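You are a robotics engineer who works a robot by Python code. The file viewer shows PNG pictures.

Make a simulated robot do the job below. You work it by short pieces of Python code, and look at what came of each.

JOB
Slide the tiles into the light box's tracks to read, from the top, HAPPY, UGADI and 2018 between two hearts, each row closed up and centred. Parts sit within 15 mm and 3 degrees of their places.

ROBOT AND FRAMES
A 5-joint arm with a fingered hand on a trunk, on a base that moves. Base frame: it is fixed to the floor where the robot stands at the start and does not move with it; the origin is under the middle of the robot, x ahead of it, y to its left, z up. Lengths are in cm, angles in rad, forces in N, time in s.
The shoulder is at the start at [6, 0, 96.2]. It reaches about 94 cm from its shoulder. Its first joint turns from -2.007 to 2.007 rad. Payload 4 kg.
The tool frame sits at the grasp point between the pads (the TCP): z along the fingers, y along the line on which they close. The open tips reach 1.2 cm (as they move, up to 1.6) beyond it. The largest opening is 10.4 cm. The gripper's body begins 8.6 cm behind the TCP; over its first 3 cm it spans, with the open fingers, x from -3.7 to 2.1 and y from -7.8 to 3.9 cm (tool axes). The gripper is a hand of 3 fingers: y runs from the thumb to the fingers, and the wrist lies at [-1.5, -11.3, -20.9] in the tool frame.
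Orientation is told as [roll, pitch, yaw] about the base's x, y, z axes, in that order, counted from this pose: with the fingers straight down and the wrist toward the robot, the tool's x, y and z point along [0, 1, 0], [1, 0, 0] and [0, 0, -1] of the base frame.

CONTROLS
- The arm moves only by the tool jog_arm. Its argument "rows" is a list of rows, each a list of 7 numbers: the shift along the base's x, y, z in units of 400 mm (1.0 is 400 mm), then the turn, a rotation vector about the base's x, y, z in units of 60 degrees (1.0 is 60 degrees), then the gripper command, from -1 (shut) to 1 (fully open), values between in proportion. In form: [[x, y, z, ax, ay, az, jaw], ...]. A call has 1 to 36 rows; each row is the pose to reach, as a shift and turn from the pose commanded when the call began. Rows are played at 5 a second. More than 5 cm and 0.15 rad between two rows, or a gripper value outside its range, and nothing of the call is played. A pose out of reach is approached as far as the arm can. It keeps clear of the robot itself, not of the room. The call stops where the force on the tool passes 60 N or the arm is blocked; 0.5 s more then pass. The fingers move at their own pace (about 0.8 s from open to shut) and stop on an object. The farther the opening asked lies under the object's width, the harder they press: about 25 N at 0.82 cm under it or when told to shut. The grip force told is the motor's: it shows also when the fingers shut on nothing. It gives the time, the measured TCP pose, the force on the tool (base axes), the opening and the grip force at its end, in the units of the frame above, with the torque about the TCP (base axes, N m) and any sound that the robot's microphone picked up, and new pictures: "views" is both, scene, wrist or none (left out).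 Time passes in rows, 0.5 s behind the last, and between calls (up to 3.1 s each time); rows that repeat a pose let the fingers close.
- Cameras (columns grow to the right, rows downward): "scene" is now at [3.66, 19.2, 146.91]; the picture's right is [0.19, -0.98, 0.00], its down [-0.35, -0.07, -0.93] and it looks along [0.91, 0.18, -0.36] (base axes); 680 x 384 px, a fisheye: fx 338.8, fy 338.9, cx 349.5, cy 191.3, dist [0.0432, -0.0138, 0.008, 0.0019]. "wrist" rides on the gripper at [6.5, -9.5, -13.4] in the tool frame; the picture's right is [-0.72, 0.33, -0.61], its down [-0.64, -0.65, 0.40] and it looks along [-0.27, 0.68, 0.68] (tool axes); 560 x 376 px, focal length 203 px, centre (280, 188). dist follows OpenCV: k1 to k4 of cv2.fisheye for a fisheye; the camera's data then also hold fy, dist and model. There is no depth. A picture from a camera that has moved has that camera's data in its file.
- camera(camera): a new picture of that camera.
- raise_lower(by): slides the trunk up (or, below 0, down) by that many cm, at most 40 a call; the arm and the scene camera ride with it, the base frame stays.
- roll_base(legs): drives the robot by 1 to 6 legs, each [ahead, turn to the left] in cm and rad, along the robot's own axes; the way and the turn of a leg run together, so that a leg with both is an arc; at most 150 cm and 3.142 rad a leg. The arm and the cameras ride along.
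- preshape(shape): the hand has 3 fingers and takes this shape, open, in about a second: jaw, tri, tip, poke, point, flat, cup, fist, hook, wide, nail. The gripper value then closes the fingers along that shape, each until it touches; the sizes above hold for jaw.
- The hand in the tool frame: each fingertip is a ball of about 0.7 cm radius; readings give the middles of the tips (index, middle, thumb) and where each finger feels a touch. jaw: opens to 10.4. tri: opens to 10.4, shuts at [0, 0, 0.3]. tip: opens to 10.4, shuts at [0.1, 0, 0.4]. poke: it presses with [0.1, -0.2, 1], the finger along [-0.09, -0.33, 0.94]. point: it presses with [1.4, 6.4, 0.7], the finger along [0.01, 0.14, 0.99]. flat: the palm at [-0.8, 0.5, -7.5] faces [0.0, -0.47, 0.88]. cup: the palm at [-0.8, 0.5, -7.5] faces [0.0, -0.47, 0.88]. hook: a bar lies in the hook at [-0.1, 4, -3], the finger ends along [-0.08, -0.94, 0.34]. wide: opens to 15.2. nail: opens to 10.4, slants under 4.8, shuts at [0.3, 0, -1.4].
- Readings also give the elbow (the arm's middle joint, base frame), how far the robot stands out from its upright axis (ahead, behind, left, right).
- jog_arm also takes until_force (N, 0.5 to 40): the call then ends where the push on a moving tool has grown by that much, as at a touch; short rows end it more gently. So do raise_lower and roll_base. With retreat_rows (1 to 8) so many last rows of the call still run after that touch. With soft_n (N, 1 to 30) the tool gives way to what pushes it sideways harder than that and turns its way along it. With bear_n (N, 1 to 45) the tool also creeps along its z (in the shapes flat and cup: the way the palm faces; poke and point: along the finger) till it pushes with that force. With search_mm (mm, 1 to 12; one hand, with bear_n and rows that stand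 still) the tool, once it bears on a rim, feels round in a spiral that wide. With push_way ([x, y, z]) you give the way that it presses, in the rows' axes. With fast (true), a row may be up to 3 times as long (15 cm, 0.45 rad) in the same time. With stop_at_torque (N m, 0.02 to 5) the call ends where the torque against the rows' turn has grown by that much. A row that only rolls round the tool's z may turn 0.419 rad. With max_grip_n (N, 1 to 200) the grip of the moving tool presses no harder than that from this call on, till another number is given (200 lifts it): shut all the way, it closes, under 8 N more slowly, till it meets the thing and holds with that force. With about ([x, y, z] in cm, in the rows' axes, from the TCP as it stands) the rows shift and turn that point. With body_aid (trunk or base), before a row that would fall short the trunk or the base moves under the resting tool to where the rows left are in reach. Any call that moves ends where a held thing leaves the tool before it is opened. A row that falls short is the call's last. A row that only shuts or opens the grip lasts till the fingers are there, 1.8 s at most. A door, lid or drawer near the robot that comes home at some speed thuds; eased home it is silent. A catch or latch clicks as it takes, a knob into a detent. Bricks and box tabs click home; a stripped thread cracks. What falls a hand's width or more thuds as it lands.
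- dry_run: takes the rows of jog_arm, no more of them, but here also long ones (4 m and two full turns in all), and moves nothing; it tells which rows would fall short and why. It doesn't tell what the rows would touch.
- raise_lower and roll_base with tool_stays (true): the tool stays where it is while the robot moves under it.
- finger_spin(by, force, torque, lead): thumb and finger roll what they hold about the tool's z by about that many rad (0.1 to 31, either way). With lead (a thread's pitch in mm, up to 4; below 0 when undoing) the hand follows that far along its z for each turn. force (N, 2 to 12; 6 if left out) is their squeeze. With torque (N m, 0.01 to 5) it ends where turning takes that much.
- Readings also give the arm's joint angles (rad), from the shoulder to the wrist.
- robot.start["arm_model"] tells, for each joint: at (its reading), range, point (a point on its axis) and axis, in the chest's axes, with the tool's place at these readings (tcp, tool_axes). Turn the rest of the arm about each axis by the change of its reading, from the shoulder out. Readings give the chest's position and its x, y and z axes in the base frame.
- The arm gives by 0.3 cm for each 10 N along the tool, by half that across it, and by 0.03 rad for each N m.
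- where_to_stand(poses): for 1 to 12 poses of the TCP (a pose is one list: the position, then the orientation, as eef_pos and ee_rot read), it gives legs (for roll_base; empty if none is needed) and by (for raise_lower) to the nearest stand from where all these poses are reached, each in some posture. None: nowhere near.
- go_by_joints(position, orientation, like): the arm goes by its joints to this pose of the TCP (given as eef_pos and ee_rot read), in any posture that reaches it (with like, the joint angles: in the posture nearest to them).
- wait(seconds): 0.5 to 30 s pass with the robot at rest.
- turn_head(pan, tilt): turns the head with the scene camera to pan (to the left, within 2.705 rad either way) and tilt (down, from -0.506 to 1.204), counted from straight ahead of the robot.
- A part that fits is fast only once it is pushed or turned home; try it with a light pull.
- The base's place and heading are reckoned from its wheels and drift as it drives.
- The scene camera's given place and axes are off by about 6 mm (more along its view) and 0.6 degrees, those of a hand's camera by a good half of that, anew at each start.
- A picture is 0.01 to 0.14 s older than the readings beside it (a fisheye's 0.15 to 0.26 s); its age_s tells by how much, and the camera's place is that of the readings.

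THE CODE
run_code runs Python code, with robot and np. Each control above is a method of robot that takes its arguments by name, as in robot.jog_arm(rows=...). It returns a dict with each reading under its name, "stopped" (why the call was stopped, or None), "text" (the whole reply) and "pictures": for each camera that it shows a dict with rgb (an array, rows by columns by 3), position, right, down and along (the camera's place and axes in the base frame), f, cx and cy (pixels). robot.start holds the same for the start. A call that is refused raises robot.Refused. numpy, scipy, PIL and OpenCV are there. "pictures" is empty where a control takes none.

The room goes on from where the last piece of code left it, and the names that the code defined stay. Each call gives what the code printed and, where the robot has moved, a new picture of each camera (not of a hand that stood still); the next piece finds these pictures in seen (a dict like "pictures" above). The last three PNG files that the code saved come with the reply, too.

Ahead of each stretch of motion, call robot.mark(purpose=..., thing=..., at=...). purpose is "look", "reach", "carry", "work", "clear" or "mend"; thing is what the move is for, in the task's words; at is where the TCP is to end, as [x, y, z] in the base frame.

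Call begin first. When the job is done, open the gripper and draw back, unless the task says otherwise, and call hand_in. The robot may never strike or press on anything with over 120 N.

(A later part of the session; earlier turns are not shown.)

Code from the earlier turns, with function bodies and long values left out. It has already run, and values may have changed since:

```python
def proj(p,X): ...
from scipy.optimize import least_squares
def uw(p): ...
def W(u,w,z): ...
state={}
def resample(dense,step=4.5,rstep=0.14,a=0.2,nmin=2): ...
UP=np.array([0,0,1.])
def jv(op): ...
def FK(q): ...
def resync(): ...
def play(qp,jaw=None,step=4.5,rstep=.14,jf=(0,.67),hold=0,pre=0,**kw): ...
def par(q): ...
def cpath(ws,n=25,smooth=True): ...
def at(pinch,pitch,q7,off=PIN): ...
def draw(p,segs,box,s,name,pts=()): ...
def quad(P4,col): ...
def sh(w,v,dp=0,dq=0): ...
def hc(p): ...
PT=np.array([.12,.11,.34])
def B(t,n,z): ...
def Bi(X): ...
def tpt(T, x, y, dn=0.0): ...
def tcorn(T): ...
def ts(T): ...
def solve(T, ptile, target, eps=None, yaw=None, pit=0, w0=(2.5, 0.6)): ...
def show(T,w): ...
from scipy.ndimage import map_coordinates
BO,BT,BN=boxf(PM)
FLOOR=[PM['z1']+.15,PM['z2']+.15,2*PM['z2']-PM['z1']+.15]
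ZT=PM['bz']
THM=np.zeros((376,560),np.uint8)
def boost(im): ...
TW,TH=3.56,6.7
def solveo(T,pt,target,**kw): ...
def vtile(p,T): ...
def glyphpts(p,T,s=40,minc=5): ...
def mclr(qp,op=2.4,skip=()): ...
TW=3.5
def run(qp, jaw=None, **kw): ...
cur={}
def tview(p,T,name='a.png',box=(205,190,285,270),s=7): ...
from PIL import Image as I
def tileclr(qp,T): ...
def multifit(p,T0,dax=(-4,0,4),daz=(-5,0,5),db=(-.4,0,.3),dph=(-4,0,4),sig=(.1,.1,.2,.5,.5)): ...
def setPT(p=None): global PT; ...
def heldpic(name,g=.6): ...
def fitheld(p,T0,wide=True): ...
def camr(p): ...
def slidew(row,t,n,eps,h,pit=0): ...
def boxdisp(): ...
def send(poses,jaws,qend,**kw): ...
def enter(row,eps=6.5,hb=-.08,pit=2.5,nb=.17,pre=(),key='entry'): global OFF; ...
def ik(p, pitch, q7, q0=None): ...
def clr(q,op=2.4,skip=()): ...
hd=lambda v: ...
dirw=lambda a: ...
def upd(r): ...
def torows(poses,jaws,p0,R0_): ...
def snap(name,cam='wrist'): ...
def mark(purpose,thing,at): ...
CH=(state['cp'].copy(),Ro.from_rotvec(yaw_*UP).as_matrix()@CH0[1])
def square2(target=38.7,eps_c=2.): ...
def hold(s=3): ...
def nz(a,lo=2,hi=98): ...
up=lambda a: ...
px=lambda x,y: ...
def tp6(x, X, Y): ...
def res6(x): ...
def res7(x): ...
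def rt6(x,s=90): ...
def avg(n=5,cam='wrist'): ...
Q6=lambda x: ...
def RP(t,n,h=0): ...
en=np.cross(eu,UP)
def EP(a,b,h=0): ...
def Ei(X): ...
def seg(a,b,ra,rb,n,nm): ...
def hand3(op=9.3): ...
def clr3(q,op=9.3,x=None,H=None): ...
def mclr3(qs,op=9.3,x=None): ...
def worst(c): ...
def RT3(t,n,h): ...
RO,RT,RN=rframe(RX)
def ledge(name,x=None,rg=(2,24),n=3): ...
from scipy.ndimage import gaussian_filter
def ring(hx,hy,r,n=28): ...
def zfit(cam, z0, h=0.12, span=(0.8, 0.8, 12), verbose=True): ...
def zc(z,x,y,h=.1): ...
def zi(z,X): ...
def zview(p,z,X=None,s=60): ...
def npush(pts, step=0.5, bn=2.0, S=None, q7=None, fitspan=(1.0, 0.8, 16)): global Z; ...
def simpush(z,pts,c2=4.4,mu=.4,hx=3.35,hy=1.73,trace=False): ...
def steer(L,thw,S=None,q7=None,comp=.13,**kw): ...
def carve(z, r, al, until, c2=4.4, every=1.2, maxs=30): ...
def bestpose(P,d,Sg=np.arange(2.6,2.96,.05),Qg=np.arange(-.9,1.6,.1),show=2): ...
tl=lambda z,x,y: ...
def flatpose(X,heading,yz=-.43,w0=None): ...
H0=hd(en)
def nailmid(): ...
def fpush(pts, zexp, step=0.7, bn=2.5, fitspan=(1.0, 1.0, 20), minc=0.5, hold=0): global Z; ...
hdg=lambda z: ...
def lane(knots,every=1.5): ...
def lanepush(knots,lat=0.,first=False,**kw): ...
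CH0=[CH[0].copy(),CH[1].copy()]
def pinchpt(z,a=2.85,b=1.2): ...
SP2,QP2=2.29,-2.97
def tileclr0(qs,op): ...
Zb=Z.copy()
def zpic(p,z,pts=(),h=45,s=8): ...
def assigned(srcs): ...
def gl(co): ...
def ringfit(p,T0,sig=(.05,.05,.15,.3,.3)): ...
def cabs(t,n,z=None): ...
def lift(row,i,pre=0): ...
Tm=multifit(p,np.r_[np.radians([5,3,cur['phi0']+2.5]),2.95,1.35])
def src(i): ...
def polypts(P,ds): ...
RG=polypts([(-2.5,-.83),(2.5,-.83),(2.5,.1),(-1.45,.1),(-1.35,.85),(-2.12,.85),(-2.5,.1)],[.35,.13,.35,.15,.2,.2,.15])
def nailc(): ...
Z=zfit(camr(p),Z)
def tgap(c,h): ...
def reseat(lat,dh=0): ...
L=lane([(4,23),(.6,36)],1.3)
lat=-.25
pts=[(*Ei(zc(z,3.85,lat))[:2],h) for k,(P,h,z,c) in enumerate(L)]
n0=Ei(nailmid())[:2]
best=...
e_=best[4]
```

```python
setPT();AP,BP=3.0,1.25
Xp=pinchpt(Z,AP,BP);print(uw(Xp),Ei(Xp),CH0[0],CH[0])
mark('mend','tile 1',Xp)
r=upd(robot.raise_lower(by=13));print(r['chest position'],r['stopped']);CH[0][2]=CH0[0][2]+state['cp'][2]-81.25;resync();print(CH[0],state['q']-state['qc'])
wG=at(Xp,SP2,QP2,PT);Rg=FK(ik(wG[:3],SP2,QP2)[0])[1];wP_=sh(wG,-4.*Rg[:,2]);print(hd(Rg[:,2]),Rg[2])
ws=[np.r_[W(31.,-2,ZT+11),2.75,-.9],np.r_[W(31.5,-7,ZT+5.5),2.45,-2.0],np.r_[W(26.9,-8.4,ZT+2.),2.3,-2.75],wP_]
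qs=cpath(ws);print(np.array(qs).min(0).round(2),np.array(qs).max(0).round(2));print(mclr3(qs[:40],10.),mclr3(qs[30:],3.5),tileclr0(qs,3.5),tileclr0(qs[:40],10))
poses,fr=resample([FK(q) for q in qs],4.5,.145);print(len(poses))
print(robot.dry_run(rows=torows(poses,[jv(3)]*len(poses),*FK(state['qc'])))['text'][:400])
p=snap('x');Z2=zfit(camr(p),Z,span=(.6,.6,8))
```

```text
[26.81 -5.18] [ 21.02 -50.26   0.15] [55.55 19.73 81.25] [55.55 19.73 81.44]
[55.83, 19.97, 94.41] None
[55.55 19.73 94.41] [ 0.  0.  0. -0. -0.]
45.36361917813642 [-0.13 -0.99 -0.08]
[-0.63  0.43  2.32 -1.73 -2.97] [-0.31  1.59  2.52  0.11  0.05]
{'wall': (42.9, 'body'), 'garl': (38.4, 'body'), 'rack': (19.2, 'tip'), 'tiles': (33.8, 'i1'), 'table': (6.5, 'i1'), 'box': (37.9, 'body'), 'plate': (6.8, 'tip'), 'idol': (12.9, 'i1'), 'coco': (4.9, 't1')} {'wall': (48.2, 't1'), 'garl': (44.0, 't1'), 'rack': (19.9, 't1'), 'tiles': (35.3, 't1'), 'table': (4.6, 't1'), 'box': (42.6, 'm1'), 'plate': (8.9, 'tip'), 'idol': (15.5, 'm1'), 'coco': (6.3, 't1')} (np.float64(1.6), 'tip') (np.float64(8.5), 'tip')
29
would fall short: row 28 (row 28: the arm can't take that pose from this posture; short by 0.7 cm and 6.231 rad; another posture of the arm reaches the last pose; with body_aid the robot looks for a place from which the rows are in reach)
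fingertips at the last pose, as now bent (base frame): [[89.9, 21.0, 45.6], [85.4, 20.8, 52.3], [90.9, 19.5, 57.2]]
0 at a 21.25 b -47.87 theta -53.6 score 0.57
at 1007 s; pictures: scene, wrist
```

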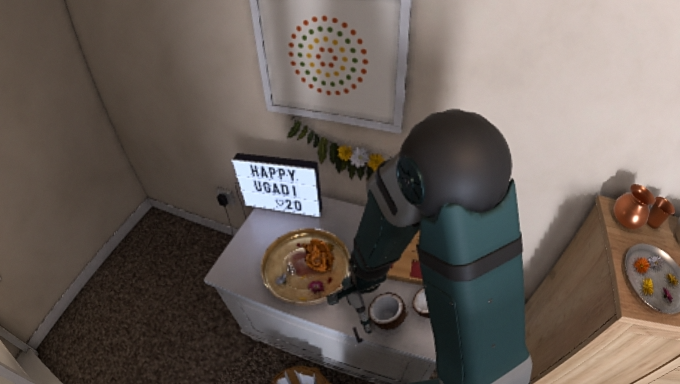

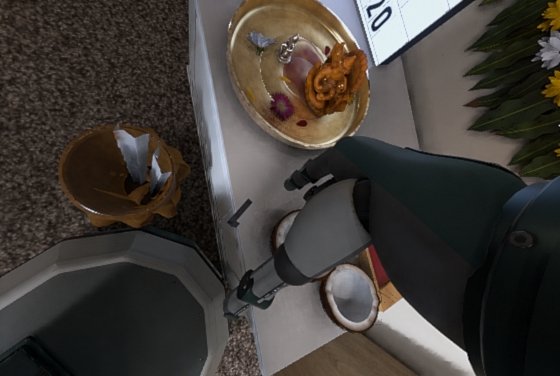

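```python
r=play(qs[:71],jaw=jv(3.),jf=(.1,.7),rstep=.145)
qs2=cpath([wP_]);print(tileclr0(qs2,3.),mclr3(qs2,3.)['table'])
assert not r['stopped']
r=play(qs2,step=2.);print(r['fingertips'])
p=avg(3);cur['lv']=p;cam=camr(p);Zb1=Z.copy();Z2=zfit(cam,Z,span=(.8,.8,8));print(Ei(cam['position']))
Pn=p['tp']+p['tR']@PT
zpic(p,Z2,[Pn]);print('pinch in tile',zi(Z2,Pn),zi(Z,Pn))
```

```text
26 rows t 1012.9 | err [ 0.03  0.03 -0.12] [ 1.  2. -3.] F [-0.7, -0.2, 0.2] T [0.04, -0.02, 0.02] op 3.15 grip 0.0 chest 94.41 []
(np.float64(1.3), 'tip') (4.5, 't1')
4 rows t 1014.1 | err [ 0.01 -0.12 -0.11] [-0.  2. -0.] F [0.0, -0.2, -0.2] T [0.06, -0.02, 0.04] op 3.15 grip 0.1 chest 94.41 []
[[0.04, 2.12, 0.44], [-0.95, -0.36, -4.7], [0.0, -2.35, 0.26]]
0 at a 21.44 b -47.79 theta -52.9 score 0.57
[  3.82 -56.52   9.8 ]
pinch in tile [-6.13 -0.42  0.36] [-6.03 -0.7   0.36]
at 1014 s; pictures: scene, wrist, a.png
```

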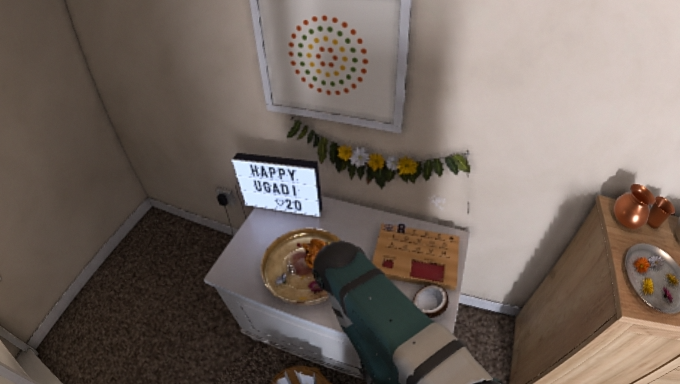

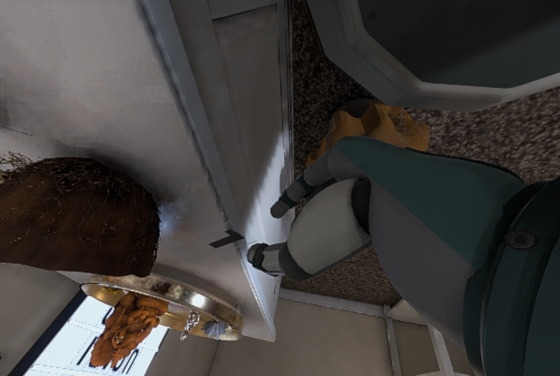

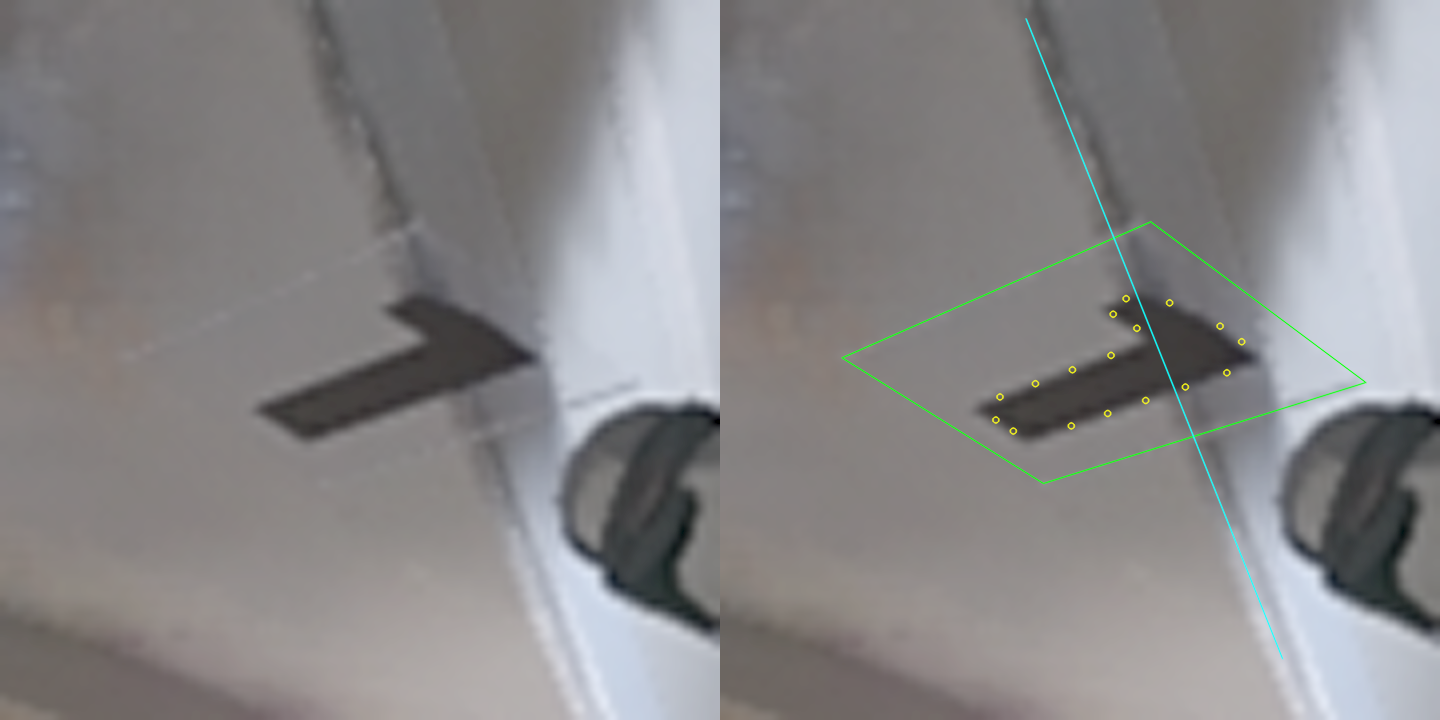

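```python
Z=(Z+Z2)/2;AP,BP=3.05,1.25;Xp=zc(Z,-3.35+BP,1.725-AP,.25)
eo=state['p']+state['R']@PT-(FK(state['qc'])[0]+FK(state['qc'])[1]@PT);print(eo)
wG=at(Xp-.7*eo,SP2,QP2,PT);qs=cpath([sh(wG,-1.5*Rg[:,2]),wG]);P_,R=FK(qs[-1])
print('index ball',Ei(P_+R@[0,1.75,.38]+.7*eo),'thumb',Ei(P_+R@[0,-1.9,.35]+.7*eo),mclr3(qs,2.2)['table'])
r=play(qs,step=.8,jaw=jv(2.2),jf=(0,.6));print(r['fingertips'],r.get('touch'))
p=avg(3);cur['lv2']=p;Z2=zfit(camr(p),Z,span=(.5,.5,4));Pn=p['tp']+p['tR']@PT;zpic(p,Z2,[Pn]);print('pinch in tile',zi(Z2,Pn),zi(Z,Pn))
```

```text
[ 0.01 -0.12 -0.11]
index ball [ 21.31 -50.57  -1.36] thumb [ 21.18 -50.05   2.25] (2.1, 't1')
7 rows t 1016.0 | err [-0.2  -0.18 -0.08] [-2.  1.  1.] F [0.4, -0.7, -0.6] T [0.01, 0.01, 0.0] op 2.14 grip 0.0 chest 94.41 []
[[0.02, 1.76, 0.42], [-0.89, -0.4, -4.92], [-0.01, -1.61, 0.16]] None
0 at a 21.38 b -47.87 theta -51.8 score 0.60
pinch in tile [-2.22 -1.18  0.24] [-2.29 -1.2   0.24]
at 1016 s; pictures: scene, wrist, a.png
```

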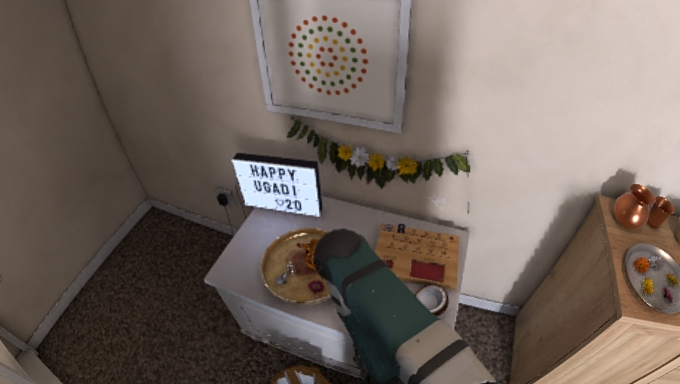

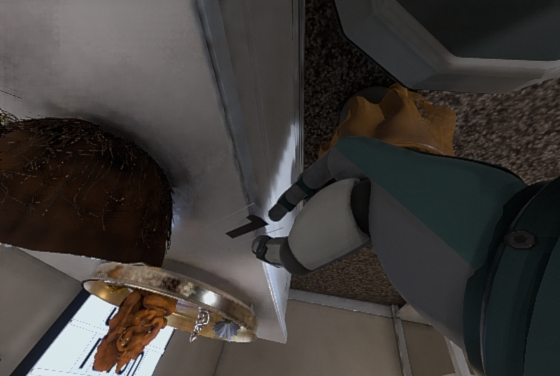

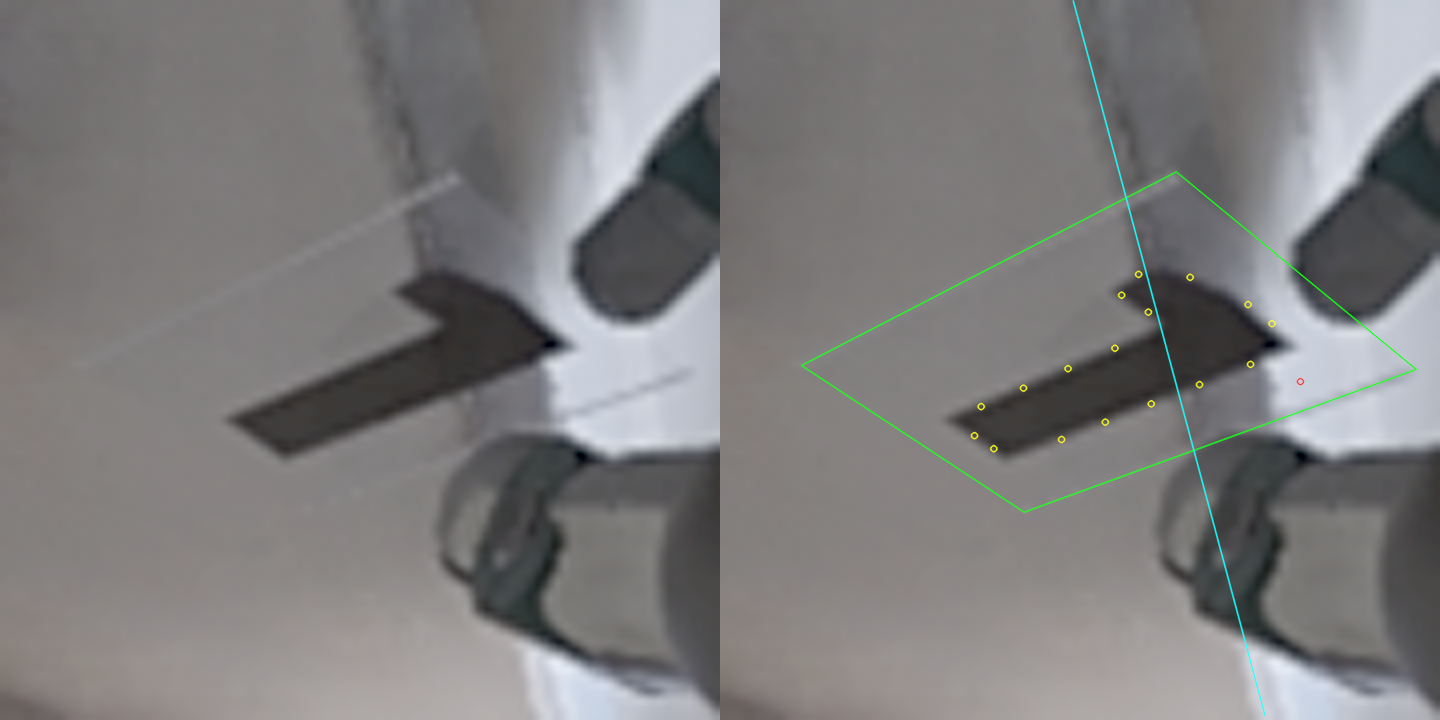

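```python
w=sh(par(state['qc']),zc(Z,.1,-.16,.02)-zc(Z,0,0,0));q=ik(w[:3],*w[3:])[0]
r=send([FK(q)]*3,[state['jaw'],state['jaw'],-1],q,max_grip_n=5);print(r['fingertips'],r.get('touch'))
p=avg(3);cur['lv2']=p;Z2=zfit(camr(p),Z,span=(.5,.5,4));Pn=p['tp']+p['tR']@PT;zpic(p,Z2,[Pn]);print('pinch in tile',zi(Z2,Pn))
```

```text
3 rows t 1017.8 | err [-0.   -0.05 -0.03] [-0.  0.  1.] F [-0.6, 0.3, 0.2] T [-0.01, -0.01, 0.02] op 0.02 grip 5.2 chest 94.41 ['mean force: [-0.17, 0.08, 0.14]', 'touch: [[0.12, -0.21, 0.46], -, [0.09, -0.23, 0.3]]']
[[0.21, 0.3, 0.38], [-0.92, -0.4, -5.02], [0.02, -0.79, 0.27]] [[0.12, -0.21, 0.46], None, [0.09, -0.23, 0.3]]
0 at a 22.04 b -47.66 theta -54.0 score 0.54
pinch in tile [-2.56 -1.01  0.31]
at 1018 s; pictures: scene, wrist, a.png
```

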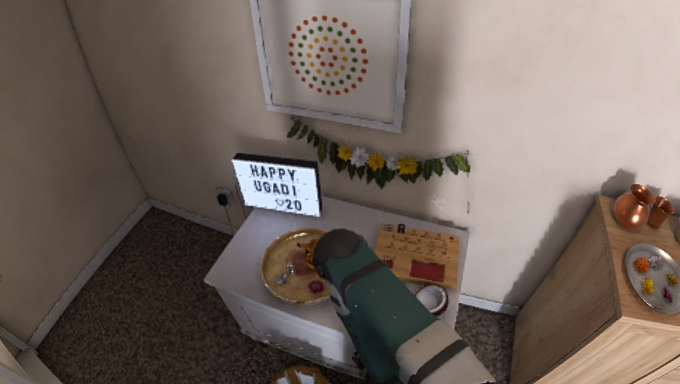

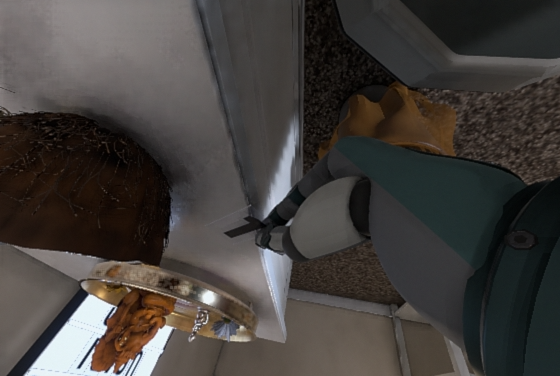

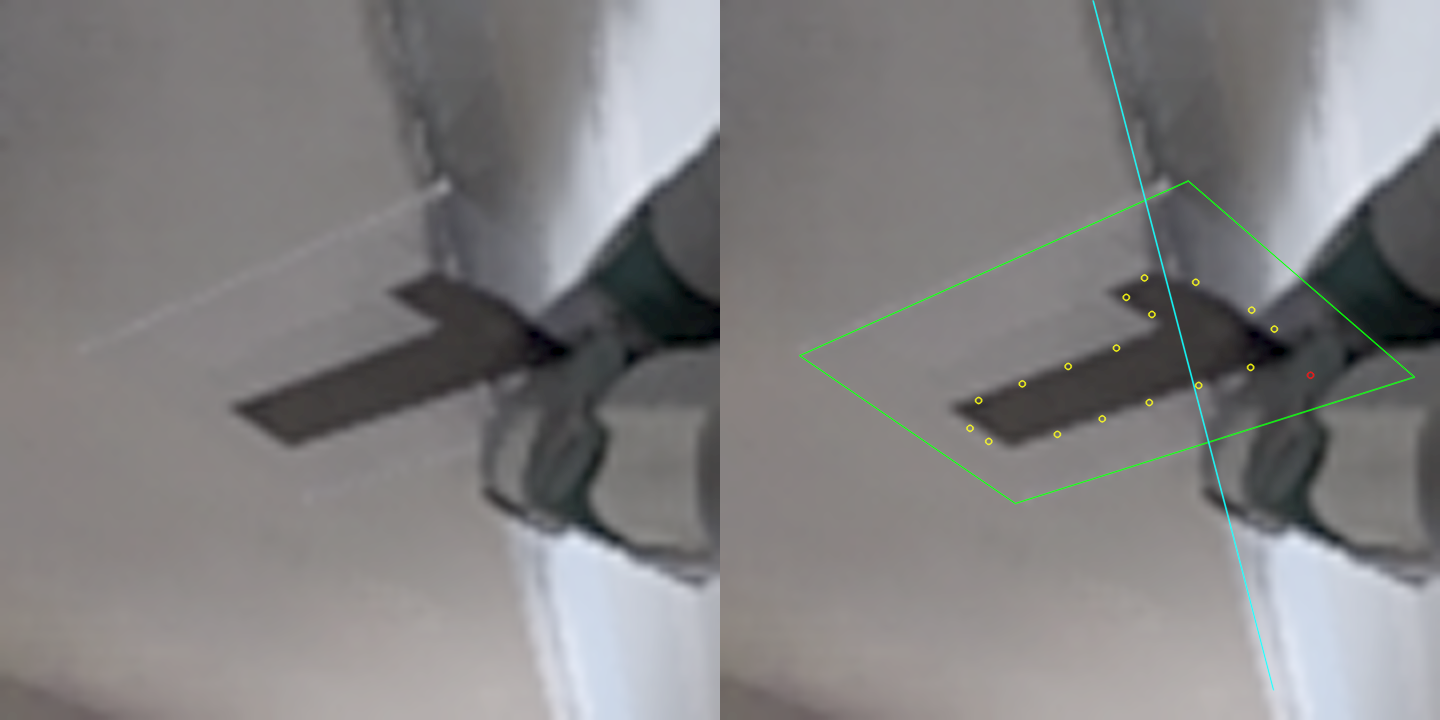

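```python
cur['held']=p;setPT(p);R=p['tR'];dn_=R.T@(zc(Z,1,0)-zc(Z,0,0))
phi=np.degrees(np.arctan2(-dn_[0],dn_[2]));cur['phi0']=phi-2.5;print(phi)
T0=np.r_[np.radians([5,4,phi]),3.0,1.2];cur['T']=T0
w=par(state['qc'])
ws=[sh(w,1.5*UP+.1*en),np.r_[W(30,-2,ZT+7),2.4,-2.8],np.r_[W(33,10,ZT+17),2.6,-2.0],np.r_[W(38,25,79.5),2.85,-1.0]]
qs=cpath(ws);print(np.array(qs).min(0).round(2),np.array(qs).max(0).round(2));c_=mclr3(qs[25:],.3);print(c_)
cs=np.array([[FK(q)[0]+FK(q)[1]@v for v in tcorn(T0).values()] for q in qs]);print('tile lowest by part',[cs[k:k+25,:,2].min().round(1) for k in range(0,100,25)],[uw(cs[k].mean(0)).round(0) for k in range(0,101,25)])
U_=np.array([uw(v) for v in cs.reshape(-1,3)]);zz=cs.reshape(-1,3)[:,2]
dco=np.hypot(np.maximum(np.hypot(U_[:,0]-20.5,U_[:,1]-6)-5.5,0),np.maximum(zz-58,0)).min();dpl=np.hypot(np.maximum(np.hypot(U_[:,0]-49.5,U_[:,1]-12.8)-14.1,0),np.maximum(zz-54.8,0)).min();print('tile to coconut, plate',dco,dpl)
assert min(dco,dpl)>1
mark('carry','tile 1',B(-1.1,1.2,FLOOR[2]+2.3+5.5))
r=play(qs[:26],step=.7);assert r.get('touch')
r=play(qs[25:],step=3.5,rstep=.13);print(r['fingertips'],r.get('touch'))
z1=CH[0][2];CH[0][2]=CH0[0][2];c_=clr3(state['qc'],.3);print(worst(c_));CH[0][2]=z1
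assert worst(c_)[0]>2 and r.get('touch')
r=upd(robot.raise_lower(by=81.25-z1));print(r['chest position'],r['stopped'],r.get('touch'));CH[0][2]=CH0[0][2]+state['cp'][2]-81.25;resync();print(CH[0],state['q']-state['qc'])
ph=avg(3);setPT(ph);cur['held']=ph
Tm=multifit(ph,T0,dax=(-3,2),daz=(-3,3),db=(0,),dph=(-3,3));print(ts(Tm));tview(ph,Tm)
```

```text
-7.892222525410406
[-0.47  0.56  1.27 -1.59 -2.97] [-0.19  1.5   2.51  0.8  -1.  ]
{'wall': (20.5, 'm1'), 'garl': (16.1, 'm1'), 'rack': (14.8, 'tip'), 'tiles': (21.9, 't1'), 'table': (2.1, 'i1'), 'box': (16.5, 'm1'), 'plate': (8.2, 'tip'), 'idol': (8.9, 'i2'), 'coco': (5.7, 't2')}
tile lowest by part [np.float64(51.2), np.float64(52.7), np.float64(56.7), np.float64(63.6)] [array([27., -3.]), array([27., -3.]), array([30.,  1.]), array([31., 12.]), array([36., 24.])]
tile to coconut, plate 3.4965332292923446 5.19179566851766
3 rows t 1018.8 | err [ 0.05  0.07 -0.08] [ 1.  2. -2.] F [0.1, 1.0, -0.3] T [0.0, -0.04, -0.01] op 0.02 grip 5.0 chest 94.41 ['touch: [[0.13, -0.09, 0.39], -, [0.16, -0.23, 0.36]]']
23 rows t 1024.0 | err [ 0.04 -0.1  -0.03] [ 0. -2. -1.] F [0.4, 0.1, 0.1] T [-0.01, 0.0, 0.02] op 0.02 grip 4.9 chest 94.41 ['touch: [[0.15, -0.16, 0.34], -, [0.05, -0.14, 0.4]]']
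[[0.17, 0.44, 0.38], [-0.86, -0.29, -5.59], [-0.04, -0.7, 0.33]] [[0.15, -0.16, 0.34], None, [0.05, -0.14, 0.4]]
(6.4, 'idol', 'i2')
[55.83, 19.94, 81.38] None [[0.14, -0.07, 0.36], None, [0.06, -0.19, 0.41]]
[55.55 19.73 81.38] [ 0. -0.  0.  0. -0.]
27.3 ax 7.3 az 1.4 phi -2.5 a 3.07 b 0.86 {'L': 14.9, 'To': 3.8, 'Bo': 3.7, 'R': 4.9}
27.3 ax 7.4 az 1.4 phi -2.5 a 3.07 b 0.86 {'L': 14.9, 'To': 3.8, 'Bo': 3.7, 'R': 4.9}
27.1 ax 8.8 az 2.6 phi -3.1 a 3.11 b 1.55 {'L': 16.8, 'Bo': 5.4, 'R': 4.9}
26.7 ax 6.1 az -0.4 phi -1.6 a 3.04 b 0.87 {'L': 13.9, 'To': 3.6, 'Bo': 4.5, 'R': 4.7}
ax 7.4 az 1.4 phi -2.5 a 3.07 b 0.87
Traceback (most recent call last):
  File "code518", line 18, in <module>
    Tm=multifit(ph,T0,dax=(-3,2),daz=(-3,3),db=(0,),dph=(-3,3));print(ts(Tm));tview(ph,Tm)
                                                                              ~~~~~^^^^^^^
  File "code73", line 30, in tview
    cam=p['cam'];a=draw(cam,[],box,s,None);b=draw(cam,boxsegs()+quad([p['vp']+p['vR']@v for v in tcorn(T).values()],(0,255,0)),box,s,None)
        ~^^^^^^^
KeyError: 'cam'
at 1026 s; pictures: scene, wrist
```

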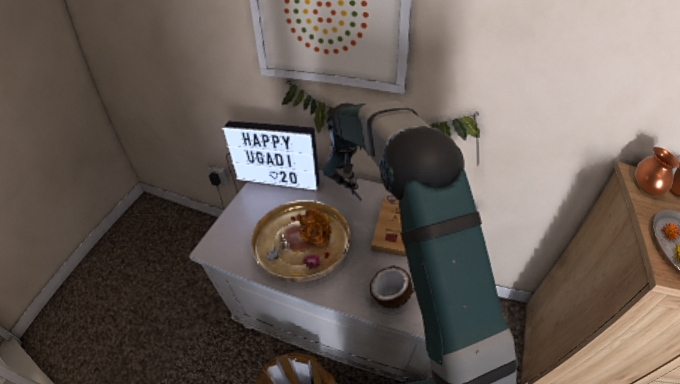

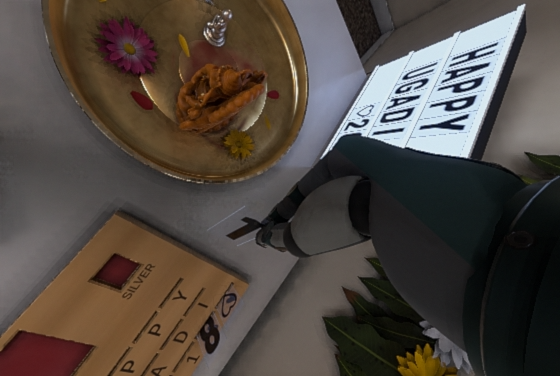

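```python
def gfit(p,T0,sig=(.05,.05,.15,.3,.3),G=None,rgs=(3.,2.,1.3,1.)):
    G=RG if G is None else G
    cam=hc(p);g=gaussian_filter(np.log(p['rgb'].astype(float).mean(2)+8),.5);T=np.array(T0);tp_=lambda T,x,y:tpt(T,TW/2-y,TH/2+x,-.05)
    for rg in rgs:
        D=[]
        for x,y,nx,ny in G:
            u=proj(cam,tp_(T,x,y))[0];tg=proj(cam,tp_(T,x-.1*ny,y+.1*nx))[0]-u;nn=np.array([tg[1],-tg[0]]);nn/=np.linalg.norm(nn)
            if nn@(proj(cam,tp_(T,x+.1*nx,y+.1*ny))[0]-u)<0:nn=-nn
            if THM[int(u[1]+2*nn[1]),int(u[0]+2*nn[0])] or THM[int(u[1]),int(u[0])]:continue
            s_=np.arange(-rg-.6,rg+.61,.1);v=map_coordinates(g,(u+s_[:,None]*nn).T[::-1],order=3);d=v[12:]-v[:-12];k=d.argmax()
            if d[k]>.12 and 0<k<len(d)-1:D.append((x,y,u+s_[k+6]*nn,nn))
        f=lambda T_:np.r_[[(proj(cam,tp_(T_,x,y))[0]-u)@nn/.25 for x,y,u,nn in D],(T_-T0)/np.array(sig)]
        o=least_squares(f,T,loss='soft_l1');T=o.x
    print('glyph fit',ts(T),len(D),'rms %.2f'%(o.fun[:-5].std()*.25));return T
def hview2(p,T):
    cam=hc(p);bx=(205,190,285,270)
    I.fromarray(boost(np.hstack([draw(cam,[],bx,8,None),draw(cam,quad(list(tcorn(T).values()),(0,255,0)),bx,8,None,[(tpt(T,TW/2-v[1],TH/2+v[0],-.05),(255,255,0)) for v in RG[::3]])]))).save('a.png')
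for ph_ in(-3,-7):Tg=gfit(ph,np.r_[np.radians([6,3,ph_]),3.05,1.2])
hview2(ph,Tg)
```

```text
glyph fit ax 10.9 az 1.3 phi -2.8 a 3.16 b 1.23 41 rms 0.12
glyph fit ax 10.7 az 1.2 phi -2.9 a 3.15 b 1.21 41 rms 0.11
at 1026 s; pictures: a.png
```

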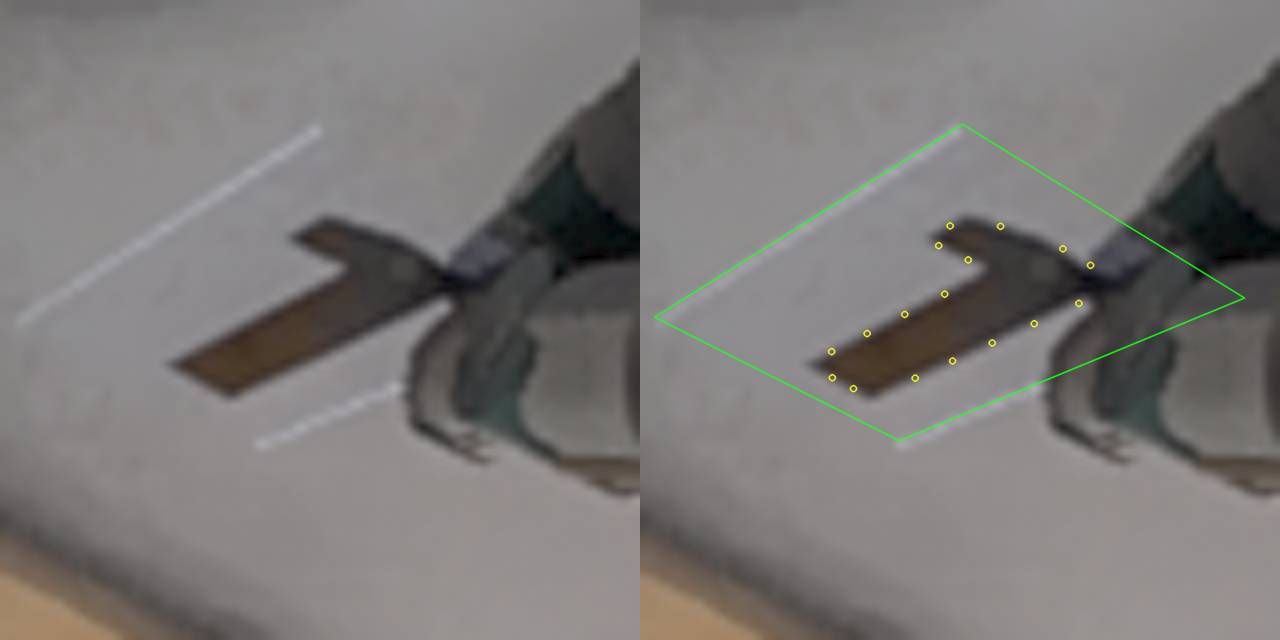

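```python
T=Tg.copy();T[3]=3.12;cur['T']=T;zb=FLOOR[2]+2.3;OFF=.1*BN;wP=solve(T,tpt(T,0,TH),(-1.1,1.2,zb),yaw=-8.5);print(wP,par(state['qc']))
ws=[np.r_[wP[:3]-3.5*BT-1.0*BN+UP*3.5,wP[3]+.08,wP[4]-.35],wP];qp=cpath(ws);c_=mclr(qp,.2);print(c_)
cs=np.array([[FK(q)[0]+FK(q)[1]@v for v in tcorn(T).values()] for q in qp]).reshape(-1,3);print('tile lowest %.1f'%cs[:,2].min(),tileclr(qp,T),'max t %.2f'%Bi(cs)[:,0].max())
assert min(v[0] for v in c_.values())>.3 and cs[:,2].min()>ZT+.5
mark('carry','tile 1',B(-.9,-.1,FLOOR[2]+5.5))
r=run(qp,max_grip_n=4)
p=heldpic('presq',.8)
To=fitheld(p,T);Tg=gfit(p,T);cur['T']=T=Tg;cur['G']=glyphpts(p,T);vtile(p,T);tview(p,T);boxdisp()
```

```text
[139.1    5.02  56.55   2.45   0.95] [123.85   6.81  66.31   2.85  -1.  ]
{'box': (5.9, 'thumb'), 'wall': (0.5, 'i3'), 'idol': (6.7, 'i2'), 'plate': (8.3, 't2'), 'table': (4.8, 'thumb'), 'coco': (20.7, 'fore')}
tile lowest 51.7 (7.91, (2, 5, 8)) max t -1.10
19 rows t 1030.3 | err [-0.09 -0.06 -0.13] [ 1. -1. -3.] F [-0.3, 0.7, 0.1] T [0.06, 0.02, 0.02] op 0.02 grip 3.8 chest 81.38 ['touch: [[0.07, 0.06, 0.38], -, [0.07, 0.01, 0.41]]']
box moved t 0.04 n -0.01 turn -0.18 deg ['rail0', 'rail1', 'rail2', 'back', 'face0', 'face1', 'face2', 'bot'] cost 3.2
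vision-cmd (t,n,z) [-0.15  0.05 -0.11] rot [ 2. -2. -3.] edges 8 cost 3.2
fit 52.2 ax 4.8 az 4.2 phi -1.5 a 3.07 b 1.09 {'L': 15.6, 'To': 7.7, 'Bo': 7.3, 'R': 4.6}
glyph fit ax 8.4 az 5.1 phi -2.7 a 3.15 b 1.37 39 rms 0.09
seen: eps,yaw,pit [ 37.  -11.   -3.6] pinch [-7.01  0.92 56.28] {'TL': array([-5.34,  1.61, 59.21]), 'BL': array([-1.31,  1.19, 53.87]), 'BR': array([-4.08,  0.52, 51.83]), 'TR': array([-8.1 ,  0.94, 57.17])}
box from start: end t 0.14 n 0.46, middle t 0.12 n 0.62, turn -0.6
at 1030 s; pictures: scene, wrist, a.png
```

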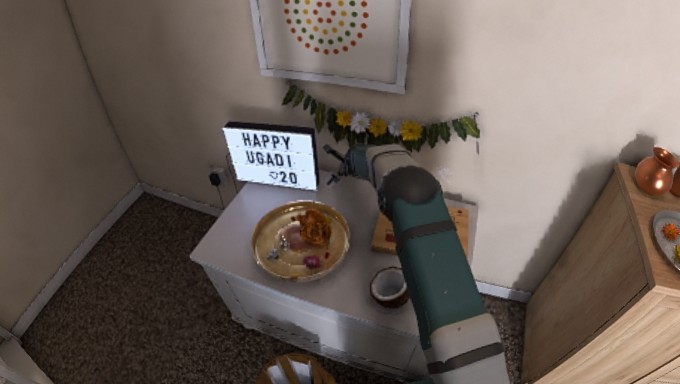

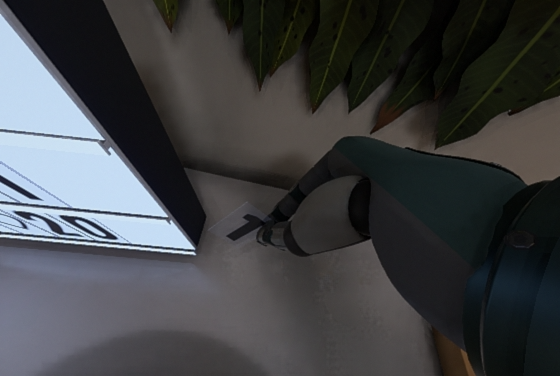

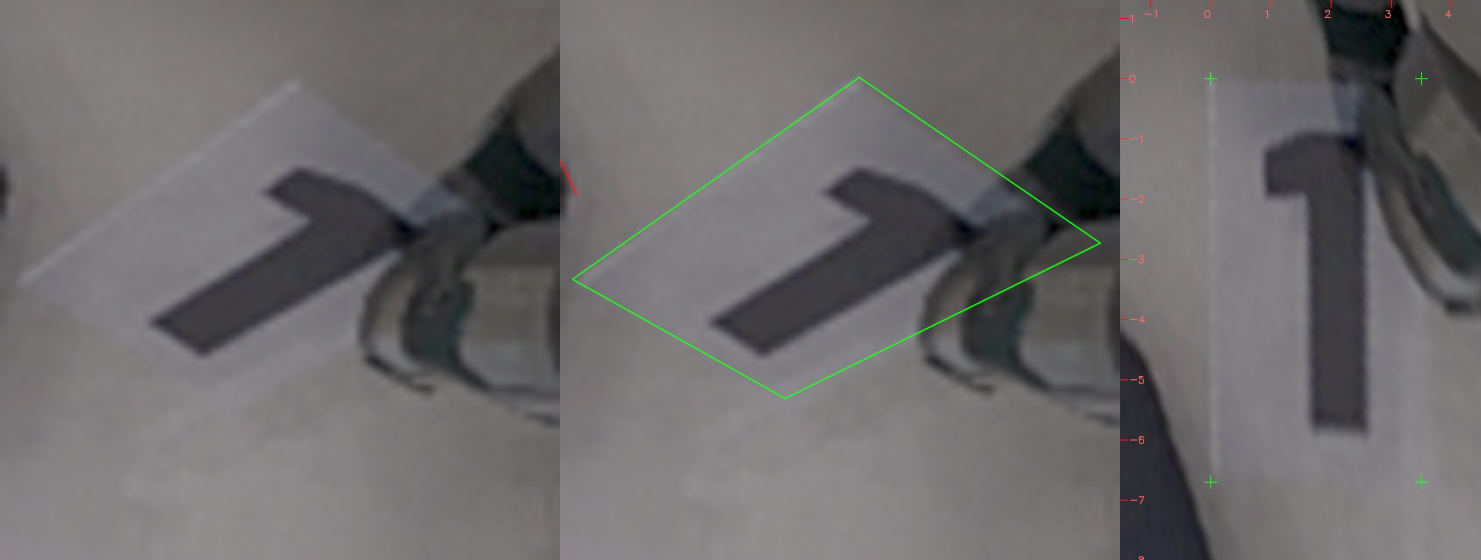

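```python
cur['T']=T=.8*To+.2*Tg;cur['G']=glyphpts(p,T);vtile(p,T)
square2(target=39.7);print(ts(cur['T']));Tg=gfit(cur['entry'],cur['T']);boxdisp()
```

```text
seen: eps,yaw,pit [ 36.  -13.8  -3. ] pinch [-7.01  0.92 56.28] {'TL': array([-5.24,  1.72, 58.94]), 'BL': array([-1.3 ,  1.37, 53.53]), 'BR': array([-4.08,  0.53, 51.57]), 'TR': array([-8.01,  0.88, 56.98])}
dS -0.119
q [-0.16  1.15  0.99  0.19  1.03] e 0.01 eps,yaw,pit [ 2.  -9.6 -6.3] pinch [-3.18  1.41 59.08] TL [-0.18  2.05 60.27] BL [ 0.05  1.31 53.62] BR [-3.4   0.73 53.56]
expect ax 5.5 az 4.4 phi 34.9 a 3.09 b 1.15
20 {'box': (2.2, 'thumb'), 'wall': (1.6, 'i3'), 'idol': (6.4, 'p3'), 'plate': (6.0, 't2'), 'table': (4.1, 'thumb'), 'coco': (17.2, 'fore')}
20 rows t 1034.6 | err [-0.21  0.02 -0.2 ] [-2.  1. -0.] F [0.3, -0.4, 0.5] T [0.01, 0.0, 0.04] op 0.02 grip 4.2 chest 81.38 ['touch: [[0.18, 0.07, 0.38], -, [0.15, -0.04, 0.39]]']
box moved t -0.03 n -0.08 turn -0.02 deg ['rail0', 'rail1', 'rail2', 'back', 'face0', 'face1', 'bot'] cost 5.5
vision-cmd (t,n,z) [-0.13 -0.1  -0.09] rot [-1.  0.  0.] edges 7 cost 5.5
fit 45.4 ax 5.3 az 3.4 phi 32.7 a 3.25 b 1.07 {'L': 6.2, 'To': 10.4, 'Bo': 9.8, 'R': 2.0}
glyph ax 2.9 az 1.9 phi 31.1 a 3.22 b 0.88 n 126 of 649 mad 0.17
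seen: eps,yaw,pit [ 9.3 -8.3  3.5] pinch [-4.15 -1.26 57.21] {'TL': array([-1.15, -0.85, 58.71]), 'BL': array([-0.07, -0.44, 52.11]), 'BR': array([-3.49, -0.95, 51.52]), 'TR': array([-4.57, -1.36, 58.12])}
ax 4.1 az 2.6 phi 31.9 a 3.24 b 0.98
glyph fit ax 5.1 az 4.2 phi 30.6 a 3.16 b 1.16 37 rms 0.17
box from start: end t 0.12 n 0.39, middle t 0.10 n 0.57, turn -0.7
at 1035 s; pictures: scene, wrist, a.png
```

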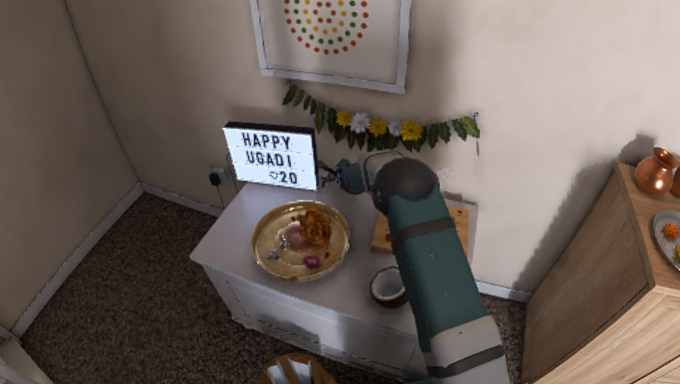

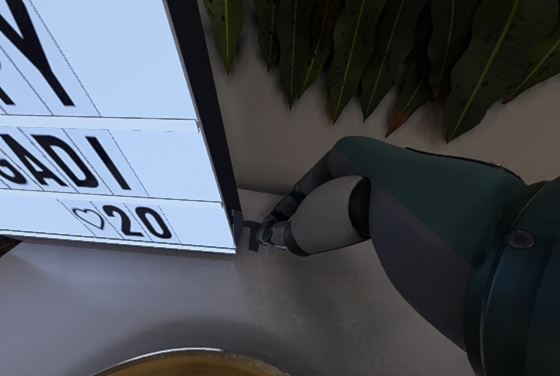

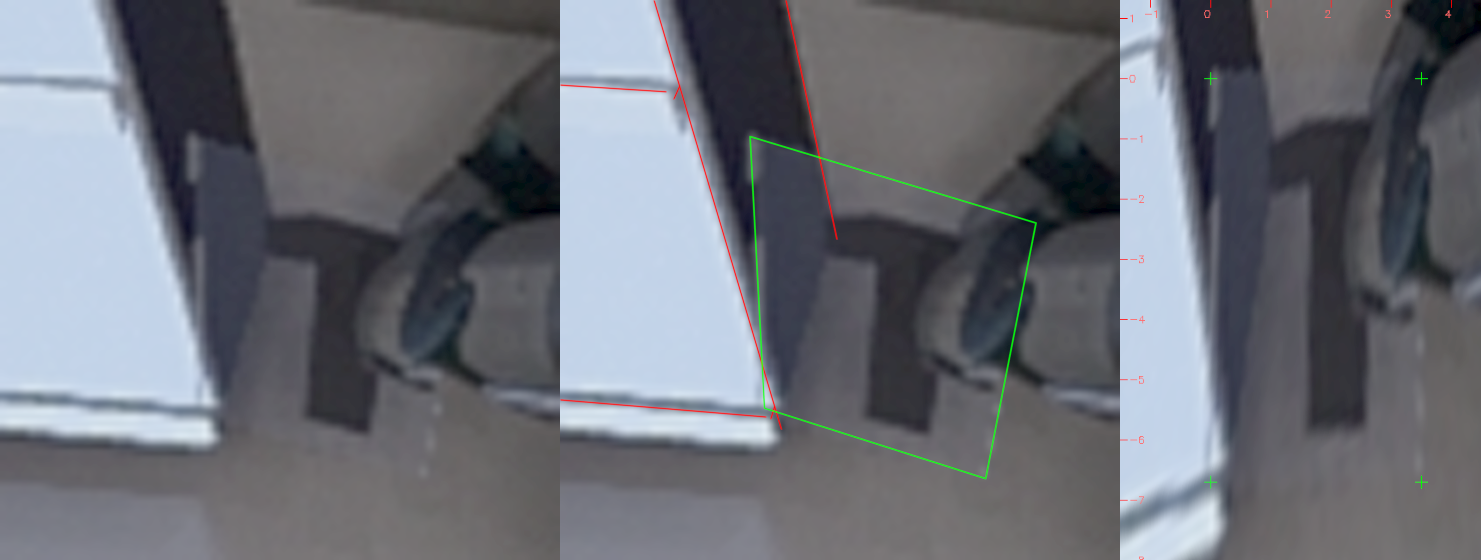

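```python
T=cur['T']=np.r_[np.radians([5.2,3.8,31.7]),3.2,1.11];vtile(cur['entry'],T)
OFF=cur['entry']['off']*.3+.7*(.1*BN+.02*BT+.03*UP);F=FLOOR[2]
wB=solveo(T,tpt(T,0,TH),(.46,.17,F-.05),eps=6.5,pit=2.5);show(T,wB);c1=clr(ik(wB[:3],*wB[3:])[0],.2);print(c1)
for t_,e_ in ((-2.6,2.8),(-.8,2.4)):
    w=slidew(2,t_,0.,e_,.05);show(T,w);c2=clr(ik(w[:3],*w[3:])[0],.2);print(c2)
if min(v[0] for v in c1.values())>.5 and min(v[0] for k,v in c2.items() if k!='box')>.5:
    enter(2,hb=-.05);print(ts(cur['Ts']));gfit(cur['seat'],cur['Ts'])
```

```text
seen: eps,yaw,pit [ 9.6 -6.8  3.2] pinch [-4.15 -1.26 57.21] {'TL': array([-1.21, -0.95, 58.85]), 'BL': array([-0.09, -0.58, 52.25]), 'BR': array([-3.51, -0.99, 51.65]), 'TR': array([-4.63, -1.36, 58.25])}
q [-0.17  1.13  1.17 -0.08  0.9 ] e 0.01 eps,yaw,pit [ 6.5 -4.6  2.5] pinch [-3.31 -0.36 56.58] TL [-0.27 -0.15 58.05] BL [ 0.49  0.14 51.4 ] BR [-2.98 -0.14 50.99]
{'box': (2.6, 'thumb'), 'wall': (4.6, 'palm'), 'idol': (6.6, 'p3'), 'plate': (5.8, 't2'), 'table': (4.8, 'thumb'), 'coco': (17.5, 'fore')}
q [-0.18  1.15  1.07  0.07  0.85] e 0.01 eps,yaw,pit [ 2.8 -2.6  0. ] pinch [-2.57 -0.03 56.97] TL [ 0.57  0.11 58.24] BL [ 0.9   0.11 51.54] BR [-2.6  -0.05 51.37]
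{'box': (1.9, 'thumb'), 'wall': (3.7, 'palm'), 'idol': (8.1, 'p3'), 'plate': (6.6, 't2'), 'table': (5.2, 'thumb'), 'coco': (19.4, 'fore')}
q [-0.2   1.18  1.    0.11  0.84] e 0.01 eps,yaw,pit [ 2.4 -1.1  0. ] pinch [-0.77 -0.03 57.06] TL [ 2.38  0.03 58.31] BL [ 2.66  0.03 51.61] BR [-0.84 -0.04 51.46]
{'box': (0.4, 'thumb'), 'wall': (3.8, 'palm'), 'idol': (7.9, 'wr'), 'plate': (6.6, 't2'), 'table': (5.3, 'thumb'), 'coco': (19.9, 'fore')}
q [-0.17  1.13  1.17 -0.08  0.9 ] e 0.01 eps,yaw,pit [ 6.5 -4.6  2.5] pinch [-3.31 -0.36 56.58] TL [-0.27 -0.15 58.05] BL [ 0.49  0.14 51.4 ] BR [-2.98 -0.14 50.99]
7 rows t 1036.3 | err [-0.08 -0.01  0.02] [-0. -2. -1.] F [0.0, 0.6, -0.6] T [-0.01, -0.02, -0.02] op 0.02 grip 4.5 chest 81.38 ['touch: [[0.11, 0.11, 0.28], -, [-0.03, 0.03, 0.46]]']
box moved t -0.05 n -0.03 turn -0.06 deg ['rail0', 'rail1', 'rail2', 'back', 'face0', 'face1', 'bot'] cost 4.5
vision-cmd (t,n,z) [-0.11  0.05  0.03] rot [-0. -2. -0.] edges 7 cost 4.5
fit 34.0 ax 7.9 az 4.8 phi 31.2 a 3.09 b 1.18 {'To': 10.2, 'Bo': 9.8, 'R': 2.0}
glyph ax 7.8 az 5.7 phi 30.9 a 3.11 b 1.21 n 122 of 649 mad 0.13
free seen: eps,yaw,pit [ 6.6 -4.6  2.6] pinch [-3.35 -0.34 56.58] {'TL': array([-0.31, -0.13, 58.06]), 'BL': array([ 0.46,  0.17, 51.41]), 'BR': array([-3.01, -0.11, 50.99]), 'TR': array([-3.77, -0.41, 57.64])}
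seen: eps,yaw,pit [ 7.2 -1.6  2.8] pinch [-3.35 -0.34 56.58] {'TL': array([-0.43, -0.31, 58.15]), 'BL': array([ 0.41,  0.01, 51.52]), 'BR': array([-3.06, -0.08, 51.07]), 'TR': array([-3.9 , -0.41, 57.71])}
bottom edge over floor at the mouth 0.01 (free -0.09)
ax 7.8 az 5.3 phi 31.0 a 3.10 b 1.19
glyph fit ax 6.0 az 5.1 phi 30.9 a 3.11 b 1.25 38 rms 0.18
at 1036 s; pictures: scene, wrist, a.png, b.png
```

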